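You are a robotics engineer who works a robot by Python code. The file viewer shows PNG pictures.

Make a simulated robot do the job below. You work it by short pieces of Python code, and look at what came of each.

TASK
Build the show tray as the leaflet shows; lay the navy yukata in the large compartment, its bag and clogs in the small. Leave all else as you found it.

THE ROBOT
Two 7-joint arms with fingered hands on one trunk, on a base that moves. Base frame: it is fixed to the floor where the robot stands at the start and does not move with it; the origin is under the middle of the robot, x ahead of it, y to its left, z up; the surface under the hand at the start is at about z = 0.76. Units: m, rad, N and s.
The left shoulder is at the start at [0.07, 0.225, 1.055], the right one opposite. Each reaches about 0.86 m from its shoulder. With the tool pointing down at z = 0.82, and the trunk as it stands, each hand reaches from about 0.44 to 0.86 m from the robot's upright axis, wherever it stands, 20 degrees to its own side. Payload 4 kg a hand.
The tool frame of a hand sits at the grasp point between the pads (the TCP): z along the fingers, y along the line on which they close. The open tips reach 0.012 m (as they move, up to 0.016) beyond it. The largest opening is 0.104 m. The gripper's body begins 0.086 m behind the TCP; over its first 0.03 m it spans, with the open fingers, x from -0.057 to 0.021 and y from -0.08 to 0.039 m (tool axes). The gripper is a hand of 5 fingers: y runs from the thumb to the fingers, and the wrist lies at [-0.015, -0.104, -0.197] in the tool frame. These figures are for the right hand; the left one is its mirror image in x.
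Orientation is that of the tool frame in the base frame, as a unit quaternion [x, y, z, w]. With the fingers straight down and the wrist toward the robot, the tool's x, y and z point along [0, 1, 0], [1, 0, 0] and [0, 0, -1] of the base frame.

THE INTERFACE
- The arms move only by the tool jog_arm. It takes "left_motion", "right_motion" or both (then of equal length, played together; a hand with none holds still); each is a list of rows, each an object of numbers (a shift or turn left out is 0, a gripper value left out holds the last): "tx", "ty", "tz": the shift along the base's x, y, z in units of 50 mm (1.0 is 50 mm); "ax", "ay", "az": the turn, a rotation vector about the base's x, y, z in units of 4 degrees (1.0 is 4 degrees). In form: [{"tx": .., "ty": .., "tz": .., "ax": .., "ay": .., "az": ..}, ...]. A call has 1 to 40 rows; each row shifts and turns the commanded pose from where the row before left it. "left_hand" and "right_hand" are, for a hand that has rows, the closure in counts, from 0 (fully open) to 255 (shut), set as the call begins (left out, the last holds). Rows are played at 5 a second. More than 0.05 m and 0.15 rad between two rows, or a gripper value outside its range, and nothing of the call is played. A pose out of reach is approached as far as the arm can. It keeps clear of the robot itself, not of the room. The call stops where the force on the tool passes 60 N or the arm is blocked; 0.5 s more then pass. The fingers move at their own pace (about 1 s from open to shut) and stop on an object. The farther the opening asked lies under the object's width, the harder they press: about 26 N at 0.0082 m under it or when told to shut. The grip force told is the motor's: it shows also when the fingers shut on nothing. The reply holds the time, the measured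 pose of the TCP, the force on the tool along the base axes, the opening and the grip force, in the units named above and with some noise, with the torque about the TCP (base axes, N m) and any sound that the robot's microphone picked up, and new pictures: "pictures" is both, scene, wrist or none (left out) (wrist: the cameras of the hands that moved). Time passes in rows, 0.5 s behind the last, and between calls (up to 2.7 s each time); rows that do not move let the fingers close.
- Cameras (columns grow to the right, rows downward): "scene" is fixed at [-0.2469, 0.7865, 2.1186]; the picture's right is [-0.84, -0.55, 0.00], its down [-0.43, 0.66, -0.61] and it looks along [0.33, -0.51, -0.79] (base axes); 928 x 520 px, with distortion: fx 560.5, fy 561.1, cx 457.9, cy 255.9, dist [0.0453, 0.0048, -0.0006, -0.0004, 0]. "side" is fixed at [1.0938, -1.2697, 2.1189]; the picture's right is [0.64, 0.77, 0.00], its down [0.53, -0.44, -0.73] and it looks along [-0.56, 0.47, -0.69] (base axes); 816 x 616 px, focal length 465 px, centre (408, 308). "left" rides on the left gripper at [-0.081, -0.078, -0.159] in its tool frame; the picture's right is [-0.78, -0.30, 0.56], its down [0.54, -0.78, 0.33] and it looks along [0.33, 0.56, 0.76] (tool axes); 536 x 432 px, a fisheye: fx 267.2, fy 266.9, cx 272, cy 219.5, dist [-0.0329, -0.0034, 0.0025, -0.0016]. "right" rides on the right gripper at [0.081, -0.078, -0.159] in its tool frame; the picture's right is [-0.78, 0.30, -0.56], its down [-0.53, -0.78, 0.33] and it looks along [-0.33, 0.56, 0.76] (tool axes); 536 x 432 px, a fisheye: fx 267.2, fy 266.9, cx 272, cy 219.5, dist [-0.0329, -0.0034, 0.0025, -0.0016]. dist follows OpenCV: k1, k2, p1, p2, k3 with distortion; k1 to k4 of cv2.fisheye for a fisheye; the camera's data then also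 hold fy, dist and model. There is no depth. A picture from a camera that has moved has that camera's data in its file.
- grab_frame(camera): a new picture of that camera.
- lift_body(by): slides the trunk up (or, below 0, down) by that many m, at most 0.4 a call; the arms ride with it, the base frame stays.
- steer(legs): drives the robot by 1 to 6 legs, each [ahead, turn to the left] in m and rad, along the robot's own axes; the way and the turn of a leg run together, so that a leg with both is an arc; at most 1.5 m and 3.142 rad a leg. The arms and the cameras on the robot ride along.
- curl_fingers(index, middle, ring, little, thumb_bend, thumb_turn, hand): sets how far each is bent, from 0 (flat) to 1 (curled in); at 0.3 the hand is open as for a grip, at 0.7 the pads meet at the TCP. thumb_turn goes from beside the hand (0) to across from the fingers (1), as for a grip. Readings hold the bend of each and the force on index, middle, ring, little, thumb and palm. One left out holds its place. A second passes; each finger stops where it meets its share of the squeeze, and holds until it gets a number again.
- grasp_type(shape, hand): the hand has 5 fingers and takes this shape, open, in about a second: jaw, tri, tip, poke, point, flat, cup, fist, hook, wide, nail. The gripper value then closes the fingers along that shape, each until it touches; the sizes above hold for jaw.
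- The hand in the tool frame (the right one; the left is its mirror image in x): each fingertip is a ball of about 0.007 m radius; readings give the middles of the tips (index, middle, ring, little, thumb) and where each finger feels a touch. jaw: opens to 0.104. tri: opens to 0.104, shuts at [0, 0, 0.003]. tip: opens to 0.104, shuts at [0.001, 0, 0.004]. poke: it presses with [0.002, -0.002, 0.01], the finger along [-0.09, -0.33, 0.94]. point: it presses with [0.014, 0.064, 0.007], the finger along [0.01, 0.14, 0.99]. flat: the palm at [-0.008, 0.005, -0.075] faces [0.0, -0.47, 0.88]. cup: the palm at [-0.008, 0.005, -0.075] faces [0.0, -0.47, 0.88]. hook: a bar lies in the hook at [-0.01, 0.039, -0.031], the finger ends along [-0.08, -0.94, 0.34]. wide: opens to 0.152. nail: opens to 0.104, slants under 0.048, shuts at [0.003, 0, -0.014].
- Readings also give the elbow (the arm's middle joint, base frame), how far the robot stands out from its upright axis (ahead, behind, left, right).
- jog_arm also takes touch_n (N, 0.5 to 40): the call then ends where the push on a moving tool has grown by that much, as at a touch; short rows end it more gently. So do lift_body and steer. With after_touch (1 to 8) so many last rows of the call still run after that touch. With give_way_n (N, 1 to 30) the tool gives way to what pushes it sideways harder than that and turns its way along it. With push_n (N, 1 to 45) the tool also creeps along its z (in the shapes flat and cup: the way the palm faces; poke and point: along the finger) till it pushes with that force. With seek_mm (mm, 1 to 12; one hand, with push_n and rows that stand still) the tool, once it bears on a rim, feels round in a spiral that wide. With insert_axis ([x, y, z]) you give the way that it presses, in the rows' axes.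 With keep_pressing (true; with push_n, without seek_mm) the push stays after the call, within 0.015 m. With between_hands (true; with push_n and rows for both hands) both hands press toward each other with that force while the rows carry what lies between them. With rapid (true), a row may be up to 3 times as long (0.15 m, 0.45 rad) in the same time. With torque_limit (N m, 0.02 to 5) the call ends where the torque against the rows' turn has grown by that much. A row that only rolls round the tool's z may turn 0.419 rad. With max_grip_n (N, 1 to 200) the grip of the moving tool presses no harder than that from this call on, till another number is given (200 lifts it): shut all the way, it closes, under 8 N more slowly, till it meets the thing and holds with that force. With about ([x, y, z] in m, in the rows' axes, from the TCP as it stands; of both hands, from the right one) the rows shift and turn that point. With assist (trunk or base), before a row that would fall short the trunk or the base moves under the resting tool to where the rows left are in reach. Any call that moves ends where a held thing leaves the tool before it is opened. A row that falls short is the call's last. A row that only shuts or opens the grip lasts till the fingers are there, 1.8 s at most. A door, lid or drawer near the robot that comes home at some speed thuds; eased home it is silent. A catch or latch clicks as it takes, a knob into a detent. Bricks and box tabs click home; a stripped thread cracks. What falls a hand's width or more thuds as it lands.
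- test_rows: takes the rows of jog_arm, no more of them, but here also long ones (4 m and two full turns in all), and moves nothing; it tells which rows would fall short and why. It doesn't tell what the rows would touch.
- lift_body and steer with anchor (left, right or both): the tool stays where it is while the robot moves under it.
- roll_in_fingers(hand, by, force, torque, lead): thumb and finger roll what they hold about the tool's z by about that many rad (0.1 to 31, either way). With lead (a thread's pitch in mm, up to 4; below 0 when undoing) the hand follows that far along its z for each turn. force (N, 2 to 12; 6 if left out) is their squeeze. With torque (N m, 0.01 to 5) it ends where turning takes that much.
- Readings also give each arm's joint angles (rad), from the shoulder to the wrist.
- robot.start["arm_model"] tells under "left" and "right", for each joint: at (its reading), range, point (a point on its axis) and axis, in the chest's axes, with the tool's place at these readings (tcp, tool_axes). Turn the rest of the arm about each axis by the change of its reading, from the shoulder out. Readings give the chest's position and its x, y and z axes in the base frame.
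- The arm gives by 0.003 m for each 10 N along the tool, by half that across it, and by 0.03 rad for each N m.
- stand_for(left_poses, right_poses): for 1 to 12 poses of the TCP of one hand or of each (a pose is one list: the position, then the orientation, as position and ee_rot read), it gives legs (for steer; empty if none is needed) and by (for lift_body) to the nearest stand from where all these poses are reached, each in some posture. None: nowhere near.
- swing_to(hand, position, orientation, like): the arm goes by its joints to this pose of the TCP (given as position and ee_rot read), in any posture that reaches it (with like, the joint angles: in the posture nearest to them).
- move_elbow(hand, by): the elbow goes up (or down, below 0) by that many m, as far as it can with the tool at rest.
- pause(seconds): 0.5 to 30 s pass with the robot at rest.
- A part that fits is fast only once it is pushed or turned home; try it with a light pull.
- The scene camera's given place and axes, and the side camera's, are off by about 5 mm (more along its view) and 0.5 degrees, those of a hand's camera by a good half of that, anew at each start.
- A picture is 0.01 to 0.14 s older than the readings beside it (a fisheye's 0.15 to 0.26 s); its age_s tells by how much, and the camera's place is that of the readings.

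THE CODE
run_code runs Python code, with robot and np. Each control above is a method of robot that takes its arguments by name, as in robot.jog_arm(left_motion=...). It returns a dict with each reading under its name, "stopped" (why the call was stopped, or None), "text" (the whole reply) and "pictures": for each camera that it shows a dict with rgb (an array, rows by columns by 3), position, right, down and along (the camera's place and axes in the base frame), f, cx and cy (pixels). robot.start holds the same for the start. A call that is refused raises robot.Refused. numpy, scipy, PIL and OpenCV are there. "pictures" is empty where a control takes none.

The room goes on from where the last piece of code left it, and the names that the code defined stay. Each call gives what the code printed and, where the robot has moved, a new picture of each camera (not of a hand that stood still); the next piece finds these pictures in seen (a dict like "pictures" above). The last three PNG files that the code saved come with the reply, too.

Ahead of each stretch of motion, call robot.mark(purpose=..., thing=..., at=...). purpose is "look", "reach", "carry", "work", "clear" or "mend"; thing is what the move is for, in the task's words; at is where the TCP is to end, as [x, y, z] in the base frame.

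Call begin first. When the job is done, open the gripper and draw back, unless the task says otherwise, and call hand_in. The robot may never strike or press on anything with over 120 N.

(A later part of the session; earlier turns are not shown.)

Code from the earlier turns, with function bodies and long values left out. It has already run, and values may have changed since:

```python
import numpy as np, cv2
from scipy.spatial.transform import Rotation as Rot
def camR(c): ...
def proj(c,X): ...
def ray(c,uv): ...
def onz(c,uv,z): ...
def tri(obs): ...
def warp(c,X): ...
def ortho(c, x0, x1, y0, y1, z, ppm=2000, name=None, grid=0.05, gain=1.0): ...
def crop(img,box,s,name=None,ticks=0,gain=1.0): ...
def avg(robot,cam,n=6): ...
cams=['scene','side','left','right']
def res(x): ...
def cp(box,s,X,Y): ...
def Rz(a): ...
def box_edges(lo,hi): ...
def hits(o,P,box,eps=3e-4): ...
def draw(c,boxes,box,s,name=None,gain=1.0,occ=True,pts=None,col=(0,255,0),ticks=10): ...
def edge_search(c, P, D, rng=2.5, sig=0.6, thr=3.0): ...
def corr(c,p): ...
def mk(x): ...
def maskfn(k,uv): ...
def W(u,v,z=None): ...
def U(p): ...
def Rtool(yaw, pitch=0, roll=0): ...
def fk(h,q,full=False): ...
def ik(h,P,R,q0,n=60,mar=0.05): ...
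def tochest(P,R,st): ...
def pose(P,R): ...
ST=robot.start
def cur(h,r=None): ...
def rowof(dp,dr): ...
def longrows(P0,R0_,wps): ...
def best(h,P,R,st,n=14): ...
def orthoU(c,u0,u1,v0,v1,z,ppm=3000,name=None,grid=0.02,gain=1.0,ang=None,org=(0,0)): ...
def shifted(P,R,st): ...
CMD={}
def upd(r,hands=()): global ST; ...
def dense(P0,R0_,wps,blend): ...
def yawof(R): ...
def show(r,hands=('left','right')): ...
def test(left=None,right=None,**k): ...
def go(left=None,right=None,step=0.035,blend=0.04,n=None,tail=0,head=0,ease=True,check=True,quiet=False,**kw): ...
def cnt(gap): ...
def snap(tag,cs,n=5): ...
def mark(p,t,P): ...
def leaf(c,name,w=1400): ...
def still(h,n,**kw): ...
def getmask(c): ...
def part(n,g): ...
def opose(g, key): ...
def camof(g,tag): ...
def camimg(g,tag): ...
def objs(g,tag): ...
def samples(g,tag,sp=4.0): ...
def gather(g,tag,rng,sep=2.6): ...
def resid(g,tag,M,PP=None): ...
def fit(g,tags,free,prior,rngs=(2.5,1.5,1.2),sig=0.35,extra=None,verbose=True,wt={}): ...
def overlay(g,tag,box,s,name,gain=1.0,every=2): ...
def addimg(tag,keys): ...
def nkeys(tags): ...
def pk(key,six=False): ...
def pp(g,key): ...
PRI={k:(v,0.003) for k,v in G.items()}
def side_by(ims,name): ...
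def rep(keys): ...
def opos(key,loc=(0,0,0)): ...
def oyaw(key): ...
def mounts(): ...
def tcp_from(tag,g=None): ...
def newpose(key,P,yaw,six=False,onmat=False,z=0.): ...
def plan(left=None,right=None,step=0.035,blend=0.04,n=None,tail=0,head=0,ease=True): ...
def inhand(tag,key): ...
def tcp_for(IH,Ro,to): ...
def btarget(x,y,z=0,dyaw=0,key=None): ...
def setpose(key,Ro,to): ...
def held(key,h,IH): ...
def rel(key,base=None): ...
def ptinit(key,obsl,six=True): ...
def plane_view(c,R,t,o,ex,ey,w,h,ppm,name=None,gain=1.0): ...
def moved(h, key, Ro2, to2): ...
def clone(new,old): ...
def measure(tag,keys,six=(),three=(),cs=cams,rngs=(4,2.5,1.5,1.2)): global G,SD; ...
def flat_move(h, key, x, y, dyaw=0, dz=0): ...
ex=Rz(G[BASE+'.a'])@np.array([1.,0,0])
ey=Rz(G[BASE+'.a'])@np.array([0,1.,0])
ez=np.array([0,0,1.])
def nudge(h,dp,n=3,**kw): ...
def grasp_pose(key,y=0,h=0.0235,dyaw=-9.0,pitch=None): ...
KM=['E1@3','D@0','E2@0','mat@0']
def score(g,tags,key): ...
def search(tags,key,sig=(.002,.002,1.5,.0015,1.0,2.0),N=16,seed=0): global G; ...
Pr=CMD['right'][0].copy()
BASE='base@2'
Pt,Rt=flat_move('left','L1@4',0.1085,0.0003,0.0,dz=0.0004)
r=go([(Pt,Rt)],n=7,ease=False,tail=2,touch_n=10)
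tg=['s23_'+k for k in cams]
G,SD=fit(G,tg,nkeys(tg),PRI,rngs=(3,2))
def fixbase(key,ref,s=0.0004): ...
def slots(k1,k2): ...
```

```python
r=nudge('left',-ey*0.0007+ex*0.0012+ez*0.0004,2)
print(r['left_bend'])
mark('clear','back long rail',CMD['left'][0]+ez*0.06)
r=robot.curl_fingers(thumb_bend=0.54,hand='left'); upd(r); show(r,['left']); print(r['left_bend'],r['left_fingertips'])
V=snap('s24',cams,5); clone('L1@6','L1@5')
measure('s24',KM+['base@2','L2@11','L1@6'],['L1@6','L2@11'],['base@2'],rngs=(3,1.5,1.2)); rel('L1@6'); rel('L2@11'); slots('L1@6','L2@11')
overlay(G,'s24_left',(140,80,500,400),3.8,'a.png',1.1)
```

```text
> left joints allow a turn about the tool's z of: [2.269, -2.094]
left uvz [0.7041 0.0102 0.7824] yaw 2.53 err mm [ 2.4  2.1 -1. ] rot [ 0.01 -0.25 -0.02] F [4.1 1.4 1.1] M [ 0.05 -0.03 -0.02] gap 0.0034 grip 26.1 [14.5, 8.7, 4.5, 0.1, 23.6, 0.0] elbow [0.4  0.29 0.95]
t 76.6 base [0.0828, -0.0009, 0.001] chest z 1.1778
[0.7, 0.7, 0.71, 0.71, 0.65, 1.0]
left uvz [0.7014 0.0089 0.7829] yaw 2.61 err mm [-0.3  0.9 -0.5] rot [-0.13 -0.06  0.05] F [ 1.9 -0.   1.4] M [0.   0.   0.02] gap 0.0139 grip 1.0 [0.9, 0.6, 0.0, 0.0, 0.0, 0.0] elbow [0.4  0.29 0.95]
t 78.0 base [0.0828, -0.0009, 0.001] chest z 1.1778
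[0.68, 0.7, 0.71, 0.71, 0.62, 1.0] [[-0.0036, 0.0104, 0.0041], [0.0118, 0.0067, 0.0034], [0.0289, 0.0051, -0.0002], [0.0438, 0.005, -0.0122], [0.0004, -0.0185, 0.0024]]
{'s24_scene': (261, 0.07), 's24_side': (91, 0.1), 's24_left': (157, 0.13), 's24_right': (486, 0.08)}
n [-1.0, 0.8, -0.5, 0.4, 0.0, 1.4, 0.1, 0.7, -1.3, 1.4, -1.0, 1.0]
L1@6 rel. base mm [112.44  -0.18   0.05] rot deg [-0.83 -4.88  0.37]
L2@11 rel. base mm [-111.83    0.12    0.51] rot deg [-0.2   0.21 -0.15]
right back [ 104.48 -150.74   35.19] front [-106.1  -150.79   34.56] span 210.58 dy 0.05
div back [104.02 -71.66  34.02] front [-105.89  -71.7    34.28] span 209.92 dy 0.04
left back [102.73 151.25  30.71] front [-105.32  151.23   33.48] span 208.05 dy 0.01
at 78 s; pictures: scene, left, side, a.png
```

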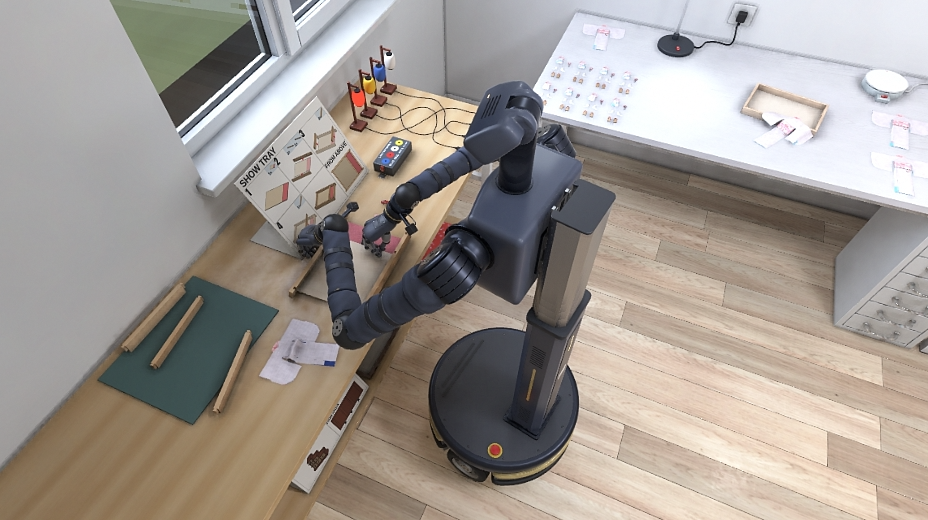

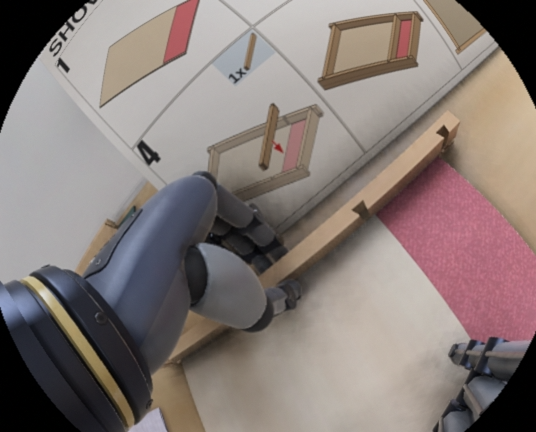

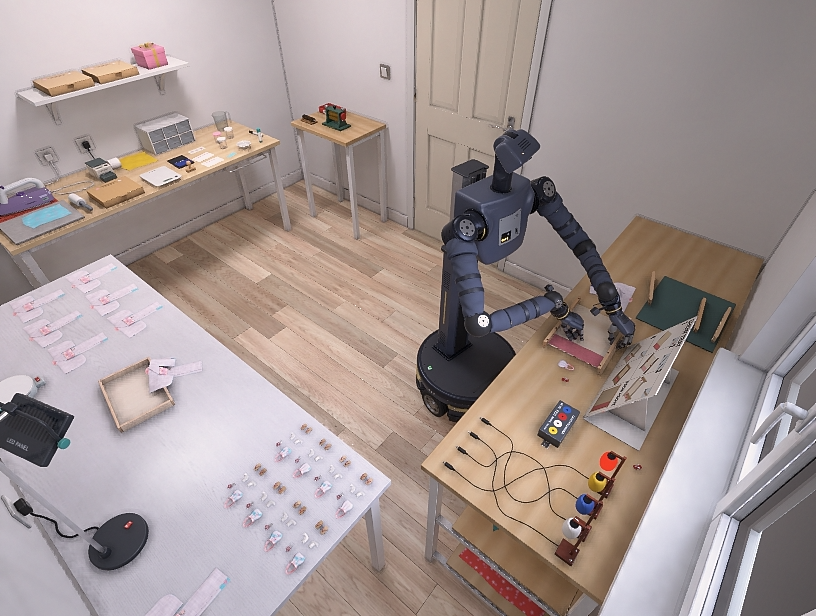

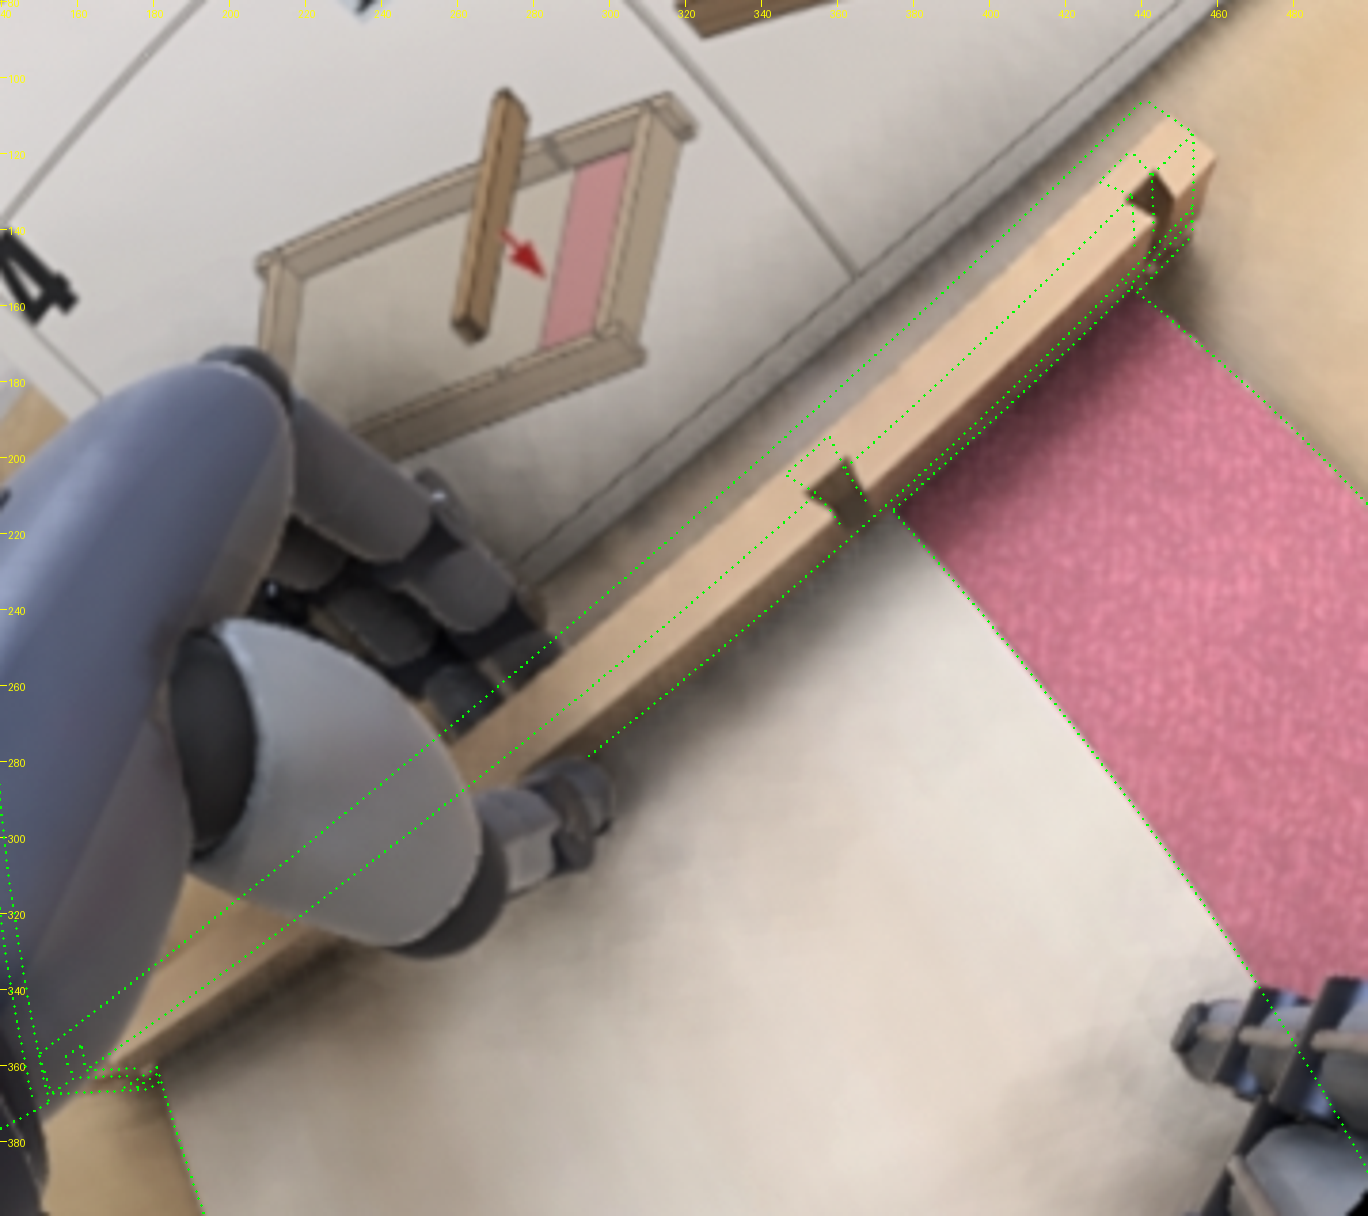

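```python
setpose('L1@6',btarget(0.113,0,0.001)[0]@Rot.from_euler('y',-12,degrees=True).as_matrix(),btarget(0.113,0,0.0015)[1])
search(['s24_left','s24_right'],'L1@6',sig=(.001,.001,.3,.0005,.2,3),N=8)
measure('s24',KM+['base@2','L2@11','L1@6'],['L1@6'],[],rngs=(1.5,1.2)); rel('L1@6'); slots('L1@6','L2@11')
overlay(G,'s24_left',(140,80,500,400),3.8,'a.png',1.1); overlay(G,'s24_right',(260,40,400,200),7,'b.png',1.1)
```

```text
scores [204, 204, 204, 204, 204, 204, 126, 48]
{'s24_scene': (261, 0.08), 's24_side': (104, 0.09), 's24_left': (287, 0.07), 's24_right': (532, 0.08)}
n [-0.5, 1.5, -1.2, -0.0, -0.1, 0.7, 0.1, 0.8, -1.3, 1.4, -0.9, 1.0]
L1@6 rel. base mm [112.23   0.08   1.94] rot deg [ -0.15 -14.53  -0.08]
right back [  97.76 -150.84   33.25] front [-106.1  -150.79   34.56] span 203.86 dy -0.05
div back [ 97.89 -71.74  33.06] front [-105.89  -71.7    34.28] span 203.79 dy -0.05
left back [ 98.27 151.19  32.54] front [-105.32  151.23   33.48] span 203.60 dy -0.04
at 78 s; pictures: a.png, b.png
```

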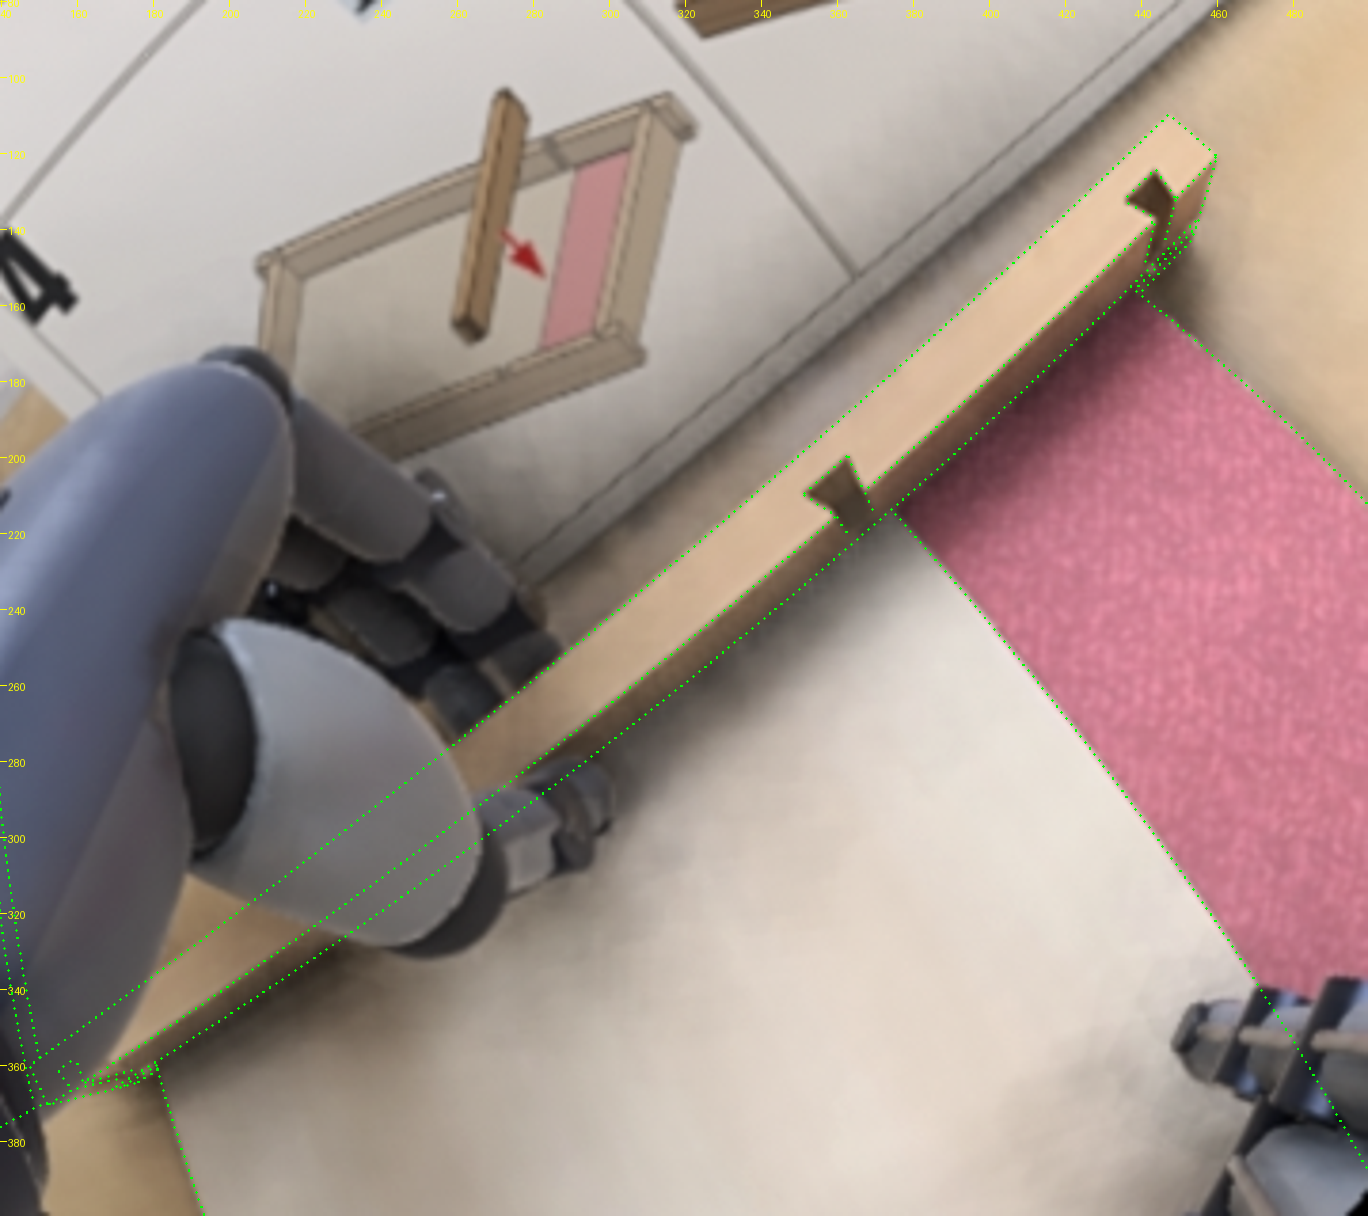

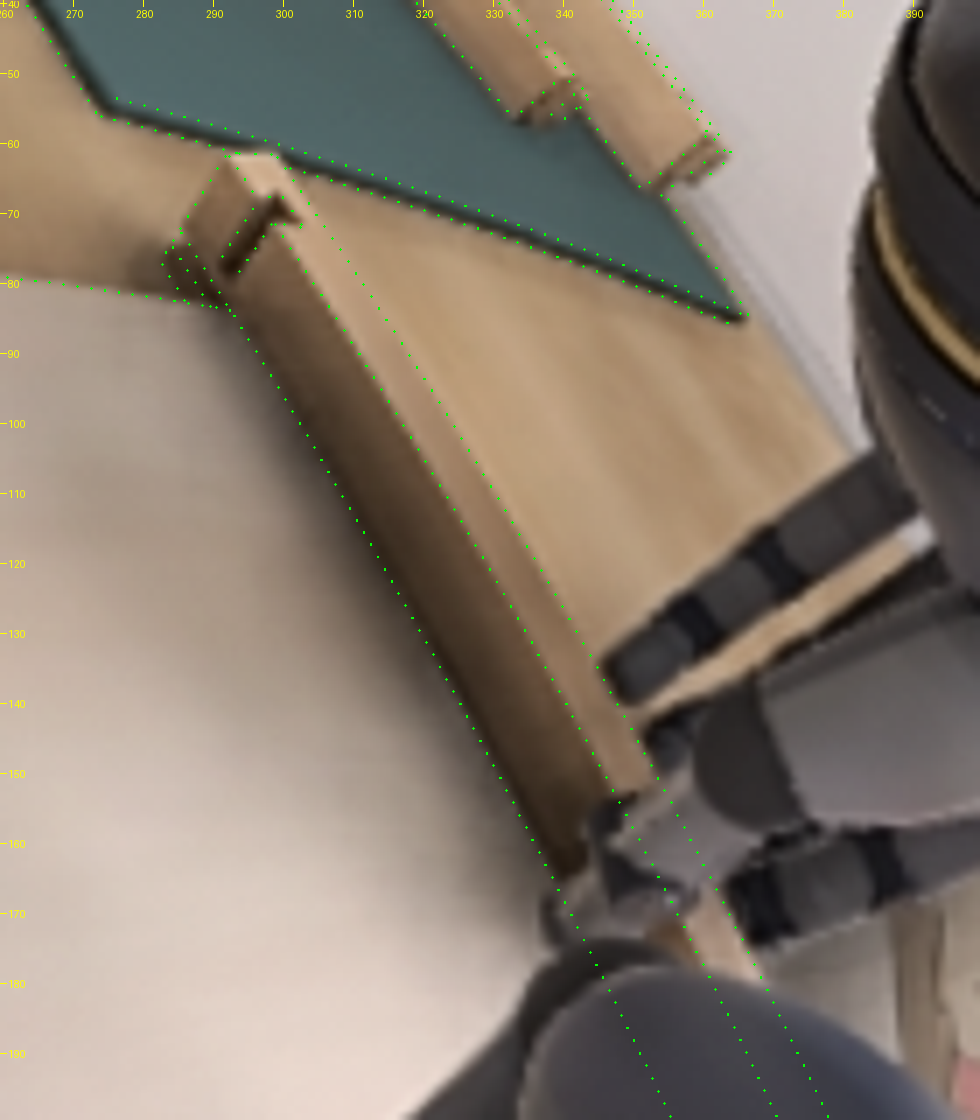

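```python
mark('mend','back long rail',CMD['left'][0]+ex*0.004-ez*0.011)
r=nudge('left',ex*0.0085+ez*0.001,5)
r=robot.curl_fingers(ring=0.55,little=0.5,thumb_bend=0.05,hand='left'); upd(r); show(r,['left']); print(r['left_bend'],r['left_fingertips'])
V=snap('s25',['left','right'],4); setpose('L1@7',*btarget(0.1124,0.0,0.0005))
measure('s25',KM+['base@2','L2@11','L1@7'],['L1@7'],[],cs=['left','right'],rngs=(3,1.5,1.2)); rel('L1@7'); slots('L1@7','L2@11')
overlay(G,'s25_left',(140,80,500,400),3.8,'a.png',1.1)
def tipsb(h):
    P,R=cur(h); Rb,tb=btarget(0,0,0); return ((P+np.array(ST[h+'_fingertips'])@R.T)-tb)@Rb*1000
print(tipsb('left').round(1))
```

```text
> left joints allow a turn about the tool's z of: [2.094, -2.094]
left uvz [0.7097 0.0099 0.783 ] yaw 2.61 err mm [-0.5  1.6 -1.4] rot [-0.04  0.    0.05] F [-1.7  0.   2.8] M [0.02 0.13 0.01] gap 0.0233 grip 1.3 [0.0, 0.1, 0.0, 0.1, 2.9, 0.1] elbow [0.41 0.28 0.95]
t 80.3 base [0.0828, -0.0009, 0.001] chest z 1.1779
left uvz [0.7116 0.0102 0.7824] yaw 2.77 err mm [ 1.4  1.9 -2. ] rot [-0.06 -0.16  0.22] F [-0.3 -0.1 -0.5] M [ 0.01 -0.03  0.05] gap 0.0707 grip 1.3 [0.0, 0.0, 0.9, 0.0, 0.1, 0.0] elbow [0.41 0.28 0.95]
t 81.6 base [0.0828, -0.0009, 0.001] chest z 1.1778
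[0.69, 0.7, 0.5, 0.5, 0.0, 0.99] [[-0.0036, 0.0089, 0.0036], [0.0121, 0.0064, 0.0032], [0.028, 0.034, -0.0003], [0.0437, 0.0349, -0.0121], [0.01, -0.0742, -0.0067]]
{'s25_left': (308, 0.08), 's25_right': (530, 0.08)}
n [-1.0, -0.1, -0.6, 0.0, 0.2, -0.5, -0.0, 0.7, -1.3, 1.7, -1.3, 1.4]
L1@7 rel. base mm [112.33   0.     0.39] rot deg [-0.17  0.42 -0.06]
right back [ 106.42 -150.9    34.43] front [-106.1  -150.79   34.56] span 212.52 dy -0.11
div back [106.5  -71.81  34.19] front [-105.89  -71.7    34.28] span 212.39 dy -0.11
left back [106.72 151.12  33.51] front [-105.32  151.23   33.48] span 212.04 dy -0.11
[[129.5  -5.8  20.3]
 [129.5  10.1  20.4]
 [159.1  21.4  25.1]
 [162.   37.   36.7]
 [ 49.3  21.1  26.3]]
at 82 s; pictures: scene, left, side, a.png
```

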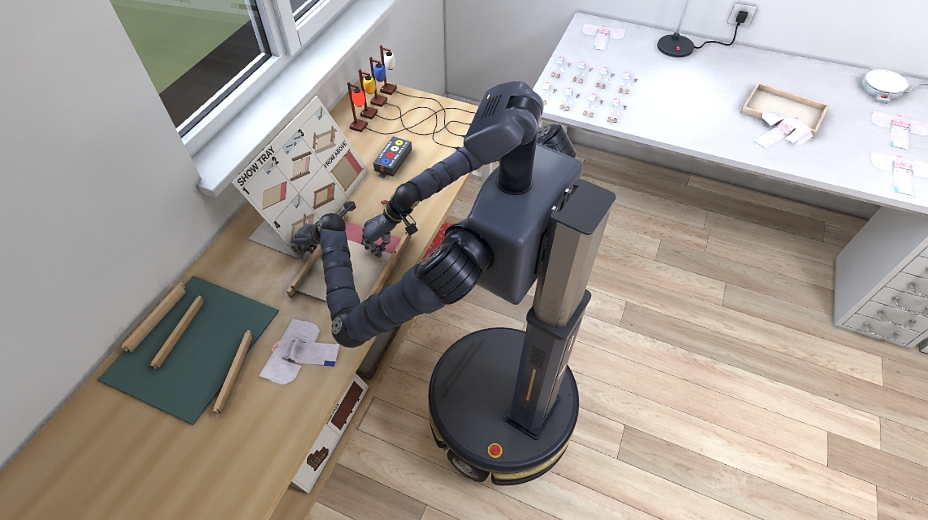

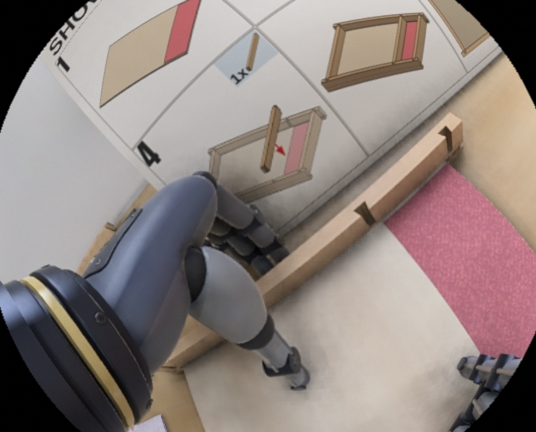

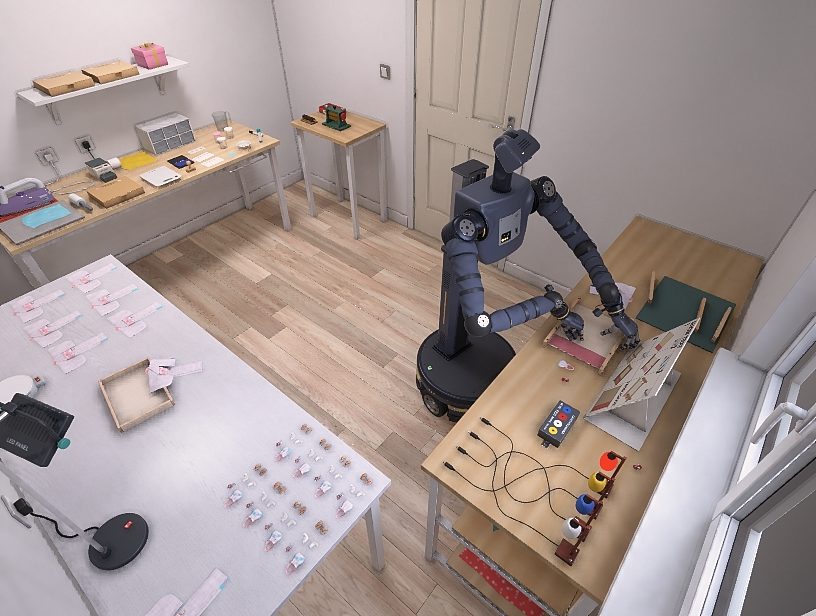

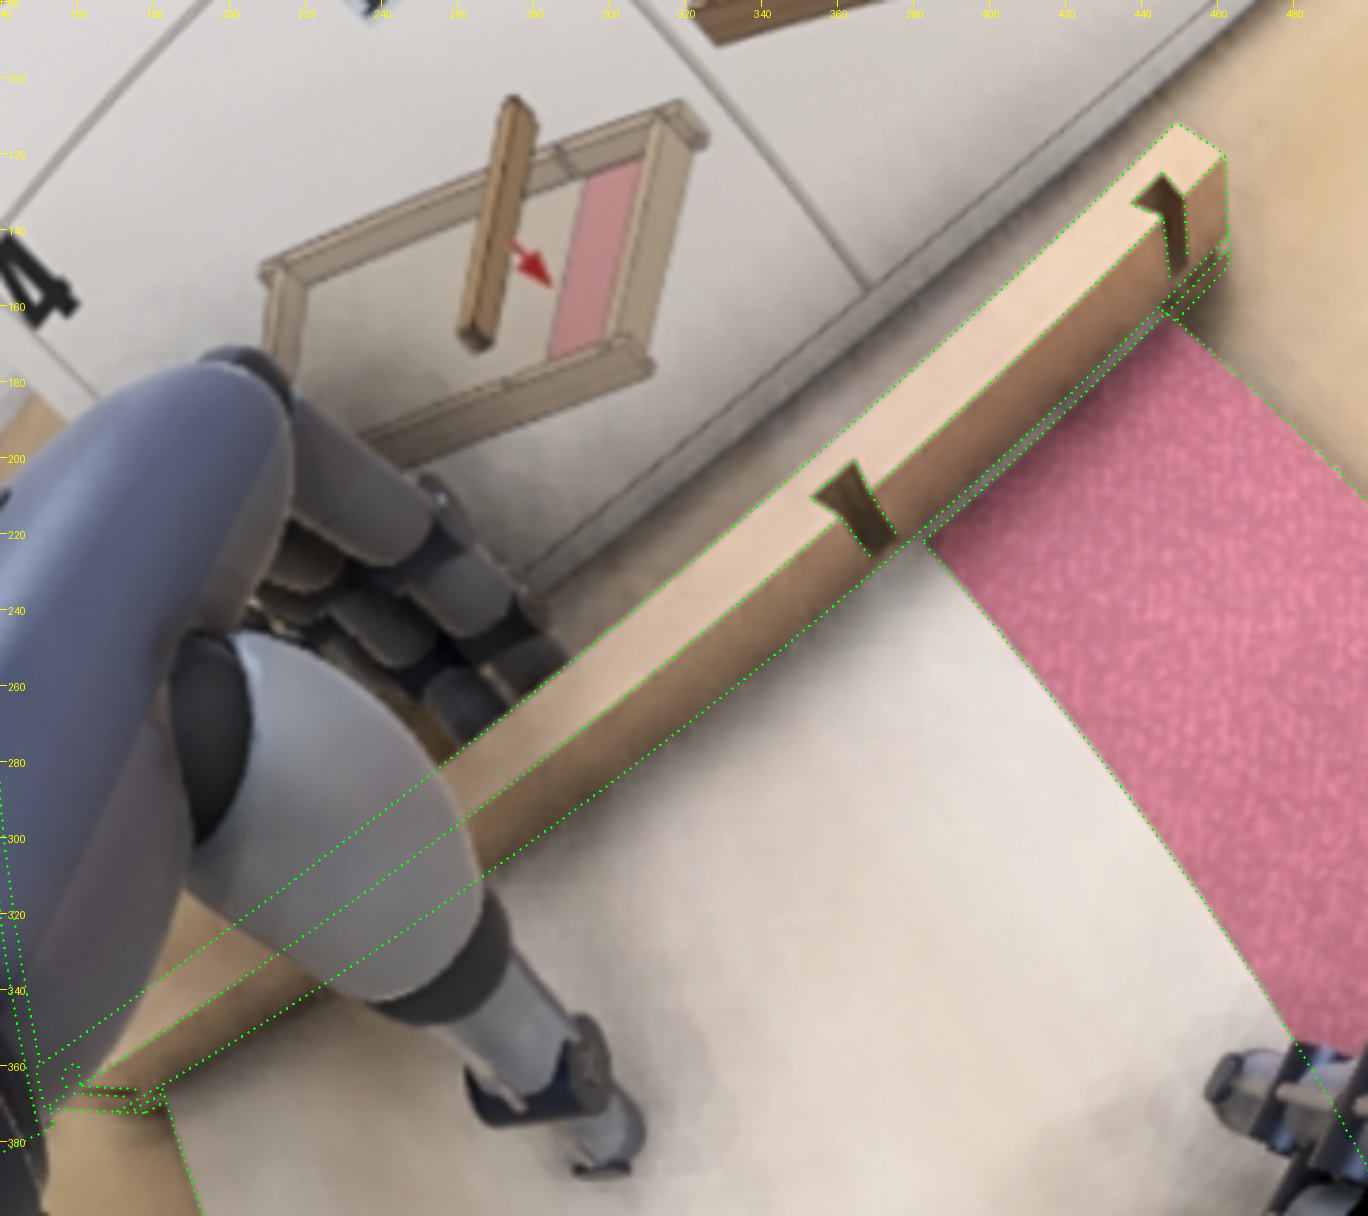

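```python
r=robot.curl_fingers(ring=0.68,little=0.65,thumb_turn=0.7,hand='left'); upd(r); show(r,['left']); print(r['left_bend']); tp=tipsb('left'); print(tp.round(1))
```

```text
left uvz [0.7119 0.0101 0.7824] yaw 2.61 err mm [ 1.7  1.8 -2. ] rot [-0.13 -0.06  0.05] F [0.1 0.7 0.1] M [-0.02  0.02  0.  ] gap 0.081 grip 0.1 [0.0, 0.0, 0.0, 0.0, 0.1, 0.1] elbow [0.41 0.28 0.94]
t 82.8 base [0.0828, -0.0009, 0.001] chest z 1.1778
[0.69, 0.7, 0.56, 0.65, 0.07, 0.68]
[[129.7  -6.   20.3]
 [129.8   9.9  20.4]
 [151.1  22.4  23. ]
 [143.1  37.5  35.9]
 [ 38.8 -34.2  34.6]]
at 83 s; pictures: scene, left, side
```

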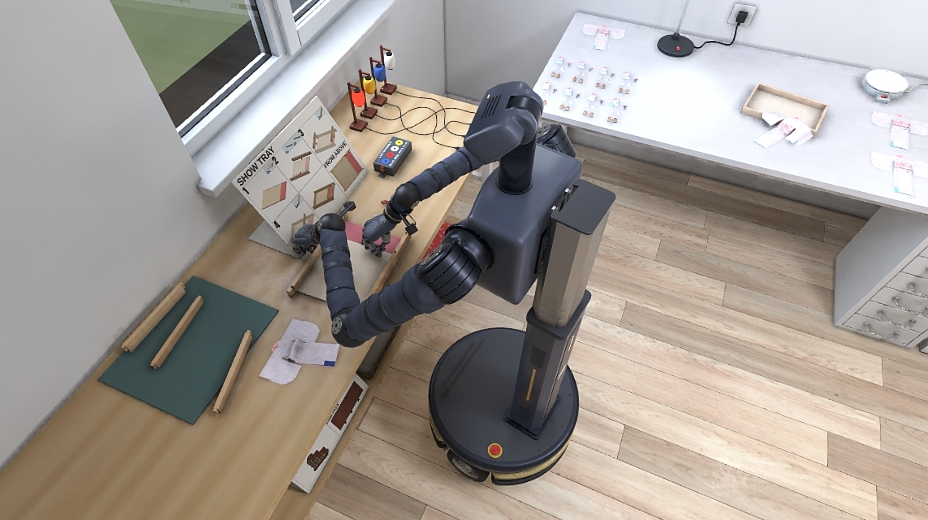

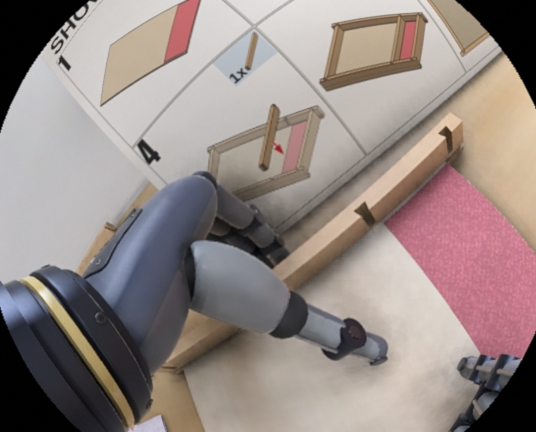

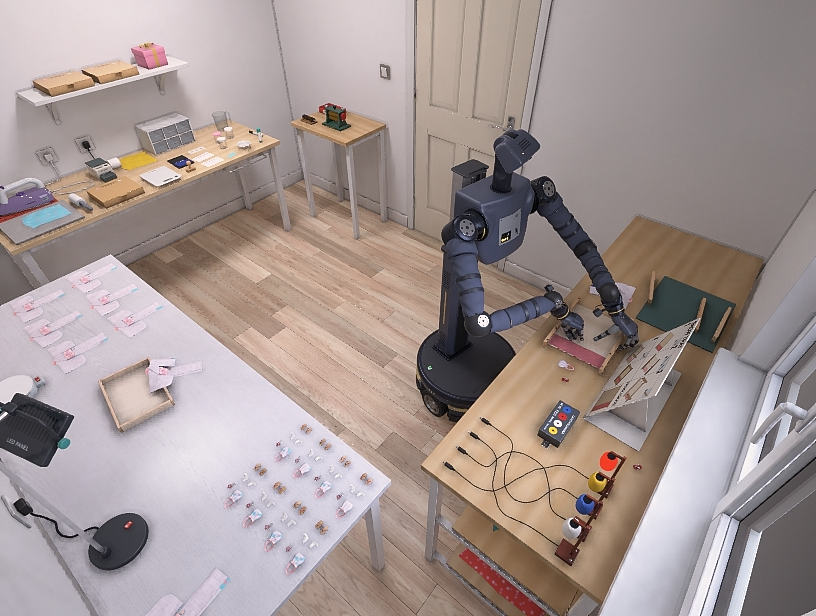

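```python
r=nudge('left',-ex*0.003-ez*0.0112,3); print(tipsb('left').round(1))
r=nudge('left',-ex*0.006,6,touch_n=3,tail=2); print(tipsb('left').round(1))
V=snap('s26',['left','right'],4); setpose('L1@8',*btarget(0.1114,0.0,0.0005))
measure('s26',KM+['base@2','L2@11','L1@8'],['L1@8'],[],cs=['left','right'],rngs=(3,1.5,1.2)); rel('L1@8'); slots('L1@8','L2@11')
overlay(G,'s26_left',(140,80,500,400),3.8,'a.png',1.1)
```

```text
> left joints allow a turn about the tool's z of: [2.094, -2.094]
left uvz [0.7089 0.0089 0.7713] yaw 2.61 err mm [ 1.7  0.7 -1.9] rot [-0.13 -0.06  0.05] F [0.5 0.  1.2] M [-0.03  0.01 -0.02] gap 0.0822 grip 0.4 [0.8, 0.0, 0.1, 0.1, 0.1, 0.0] elbow [0.4  0.28 0.94]
t 83.7 base [0.0828, -0.0009, 0.001] chest z 1.1779
[[126.7  -7.1   9.2]
 [126.8   8.8   9.3]
 [148.1  21.3  11.9]
 [140.1  36.4  24.8]
 [ 33.  -34.4  24.4]]
STOPPED: stopped in row 8 (left hand): the force on the tool changed by as much as was asked; the commanded pose now lies on the row's line, as far along as the tool got
  > left joints allow a turn about the tool's z of: [2.269, -2.094]
  > stopped in row 8 (left hand): the force on the tool changed by as much as was asked; the commanded pose now lies on the row's line, as far along as the tool got
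left uvz [0.7022 0.0098 0.7718] yaw 2.61 err mm [ 1.   1.8 -1.4] rot [-0.13 -0.06  0.05] F [ 2.2 -0.5  0.5] M [ 0.04 -0.02 -0.01] gap 0.0833 grip 1.5 [1.0, 1.9, 0.0, 0.0, 0.1, 0.1] elbow [0.4  0.28 0.94]
t 85.7 base [0.0828, -0.0009, 0.001] chest z 1.1778
[[121.5  -7.    9.6]
 [120.7   9.9   9.3]
 [141.4  22.4  12.4]
 [133.4  37.5  25.3]
 [ 26.3 -33.2  24.9]]
{'s26_left': (305, 0.1), 's26_right': (526, 0.08)}
n [0.5, -0.0, -1.1, -1.2, 0.3, 0.6, 0.0, 0.8, -1.3, 1.6, -1.2, 1.1]
L1@8 rel. base mm [110.83   0.15   0.41] rot deg [-0.11  0.23 -0.04]
right back [ 104.85 -150.8    34.26] front [-106.1  -150.79   34.56] span 210.95 dy -0.01
div back [104.91 -71.7   34.11] front [-105.89  -71.7    34.28] span 210.81 dy -0.01
left back [105.08 151.23  33.66] front [-105.32  151.23   33.48] span 210.40 dy -0.00
at 86 s; pictures: scene, left, side, a.png
```

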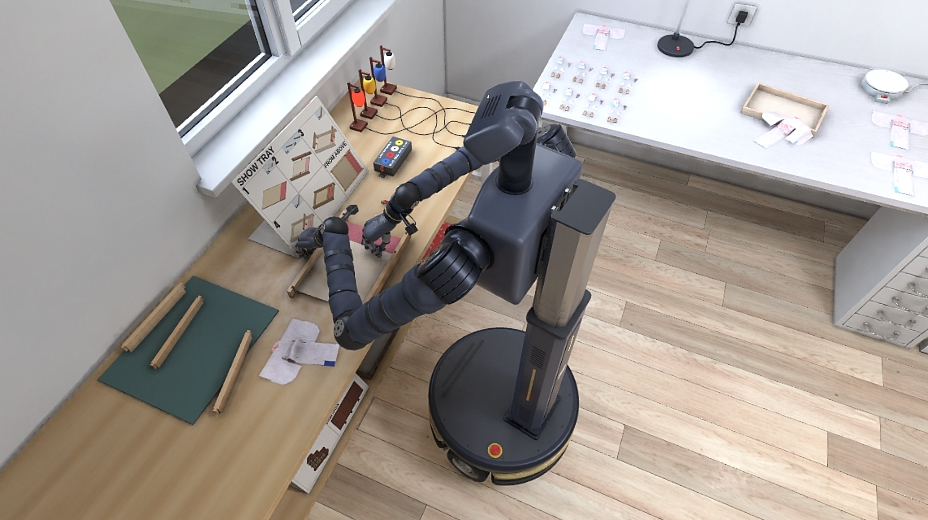

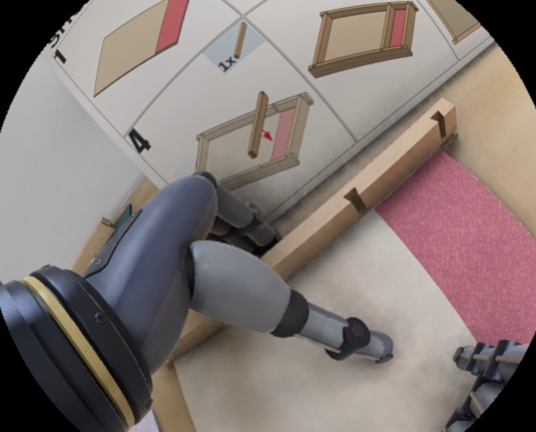

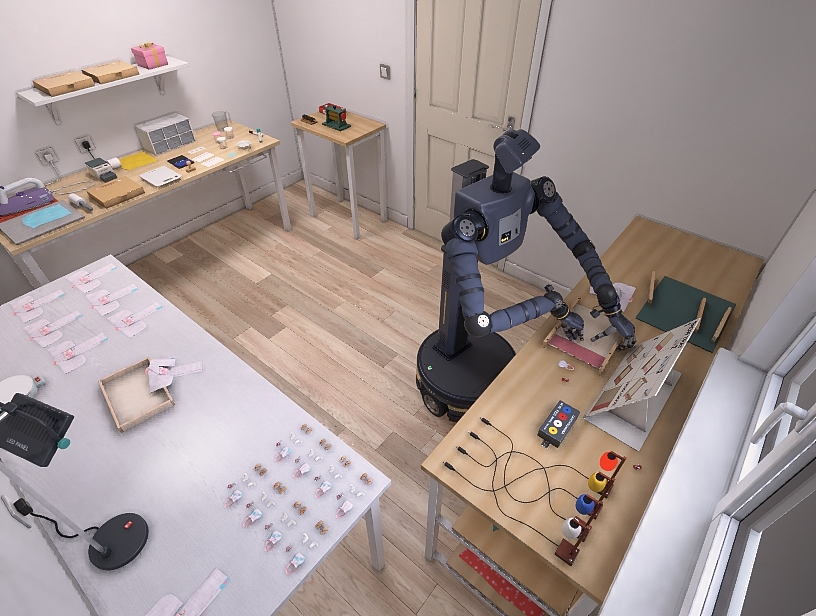

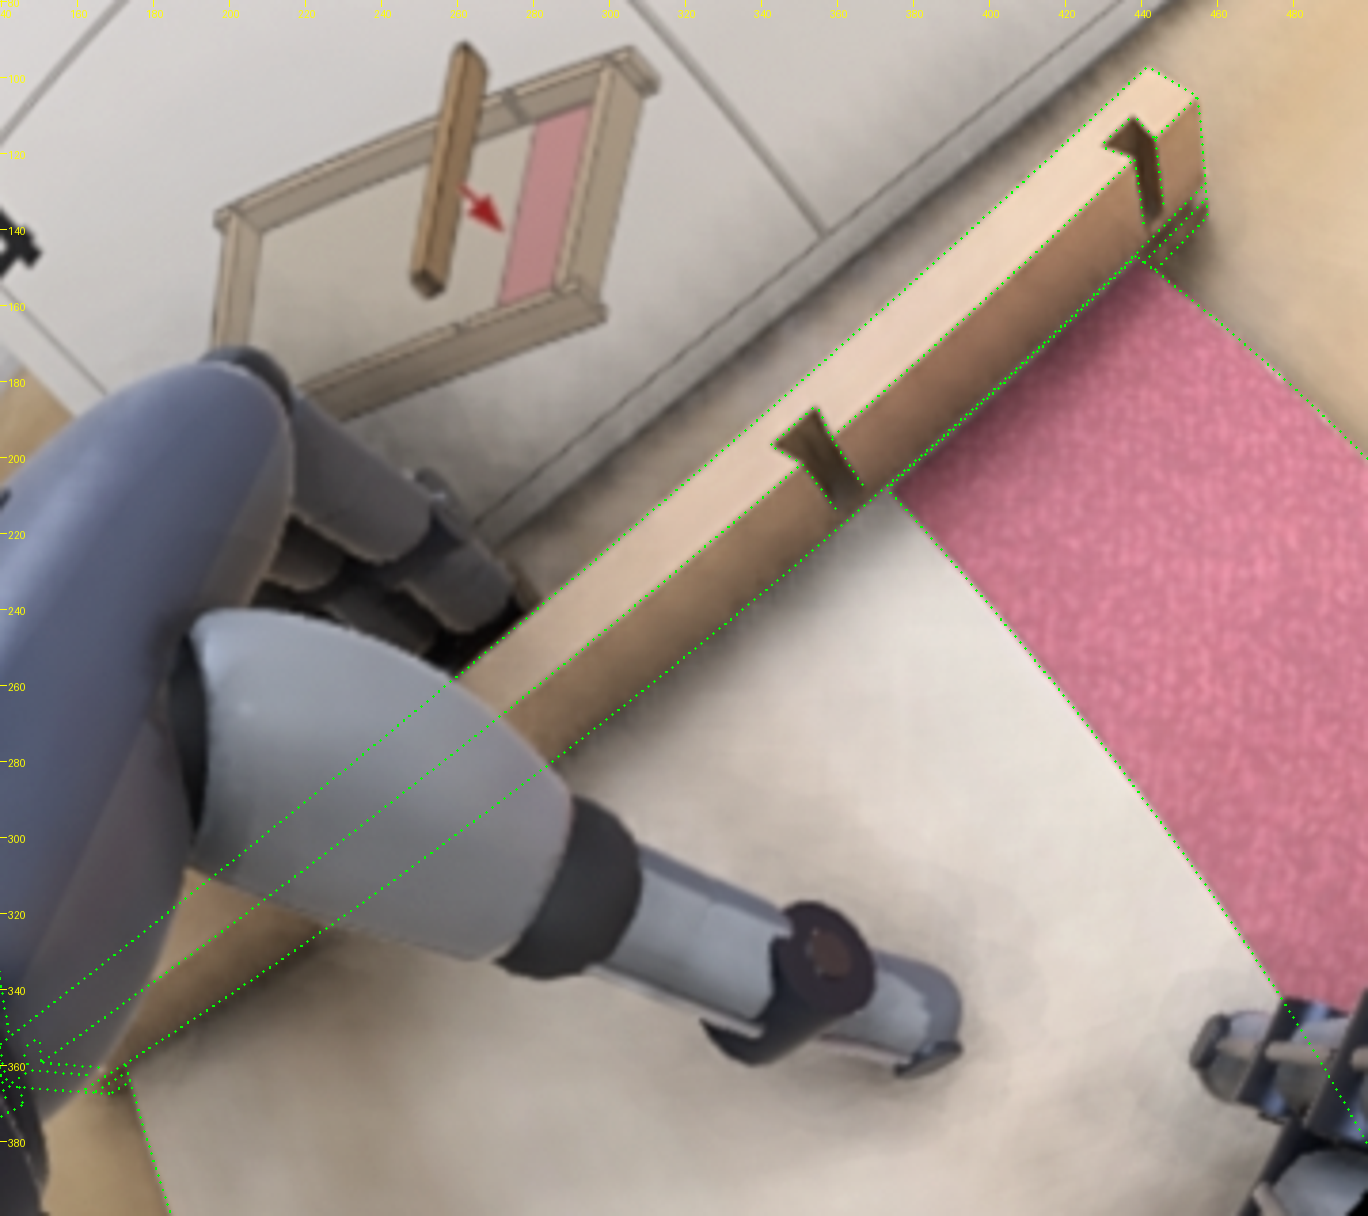

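```python
CMD['left']=(cur('left')[0],CMD['left'][1]); P,R=CMD['left']
mark('clear','back long rail',P+ez*0.07)
r=go([(P+ex*0.007+ez*0.003,R),(P+ex*0.007+ez*0.045,R),(P+ez*0.075+ey*0.03,R)],blend=0.006,n=6)
def grasp6(key,y=0,h=0.025,dyaw=-9.5):
    Ro,to=opose(G,key)
    return to+Ro@np.array([0.002,y,h]),Ro@Rot.from_euler('y',-2.5,degrees=True).as_matrix()@Rtool(dyaw)
Pg,Rg=grasp6('E1@3',0.001); print(U(Pg),Rg[:,2])
mark('reach','left end rail',Pg)
r=go([(W(.68,.33,.86),Rg),(Pg-Rg[:,2]*0.06,Rg),(Pg-Rg[:,2]*0.036,Rg)],blend=0.025,left_hand=cnt(0.034),tail=2)
V=snap('s27',cams,6); clone('E1@4','E1@3'); clone('L1@9','L1@8')
KM=['D@0','E2@0','mat@0']
measure('s27',KM+['base@2','L2@11','L1@9','E1@4'],['E1@4','L1@9','L2@11'],[],rngs=(3,1.5,1.2)); print(pp(G,'E1@4')); rel('L1@9'); rel('L2@11'); slots('L1@9','L2@11')
print(U(tcp_from('s27_left')[0]))
overlay(G,'s27_left',(140,60,536,432),3.4,'a.png',1.1); overlay(G,'s27_right',(100,0,440,432),3.2,'b.png',1.1)
```

```text
> left joints allow a turn about the tool's z of: [2.793, -1.571]
left uvz [0.7012 0.0394 0.8476] yaw 2.61 err mm [-0.1 -0.4  0.8] rot [-0.13 -0.06  0.05] F [0.6 0.1 0.9] M [-0.01 -0.03 -0.01] gap 0.0818 grip 0.1 [0.0, 0.0, 0.0, 0.0, 0.0, 0.0] elbow [0.41 0.31 0.96]
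t 87.3 base [0.0828, -0.0009, 0.001] chest z 1.1778
[0.6917 0.4401 0.7903] [ 0.2429  0.063  -0.968 ]
  > left joints allow a turn about the tool's z of: [0.175, -2.967]
left uvz [0.6836 0.4385 0.8234] yaw 15.64 err mm [ 1.  -0.9 -1.8] rot [-0.26 -0.18 -0.01] F [-0.1  0.4 -0.4] M [-0.03  0.03  0.05] gap 0.0329 grip 0.1 [0.0, 0.0, 0.1, 0.0, 0.0, 0.0] elbow [0.26 0.51 1.12]
t 90.7 base [0.0828, -0.0009, 0.001] chest z 1.1786
{'s27_scene': (315, 0.07), 's27_side': (105, 0.09), 's27_left': (435, 0.11), 's27_right': (559, 0.08)}
n [-1.3, 1.3, -1.7, -0.0, 0.3, -1.4, 0.0, 0.8, -1.2, 1.5, -1.1, 1.8]
E1@4 u 0.6937 v 0.4382 yaw 24.79 z 0.0038 rx -2.31 ry -7.86
L1@9 rel. base mm [110.28   0.3    0.83] rot deg [-0.24  0.38 -0.17]
L2@11 rel. base mm [-111.86    0.15    0.65] rot deg [-0.19  0.1  -0.1 ]
right back [ 104.05 -150.56   35.04] front [-106.06 -150.76   34.68] span 210.10 dy 0.20
div back [104.28 -71.46  34.7 ] front [-105.92  -71.67   34.42] span 210.21 dy 0.20
left back [104.96 151.47  33.76] front [-105.54  151.27   33.67] span 210.50 dy 0.20
[0.6822 0.4385 0.8243]
at 91 s; pictures: scene, left, side, a.png, b.png
```

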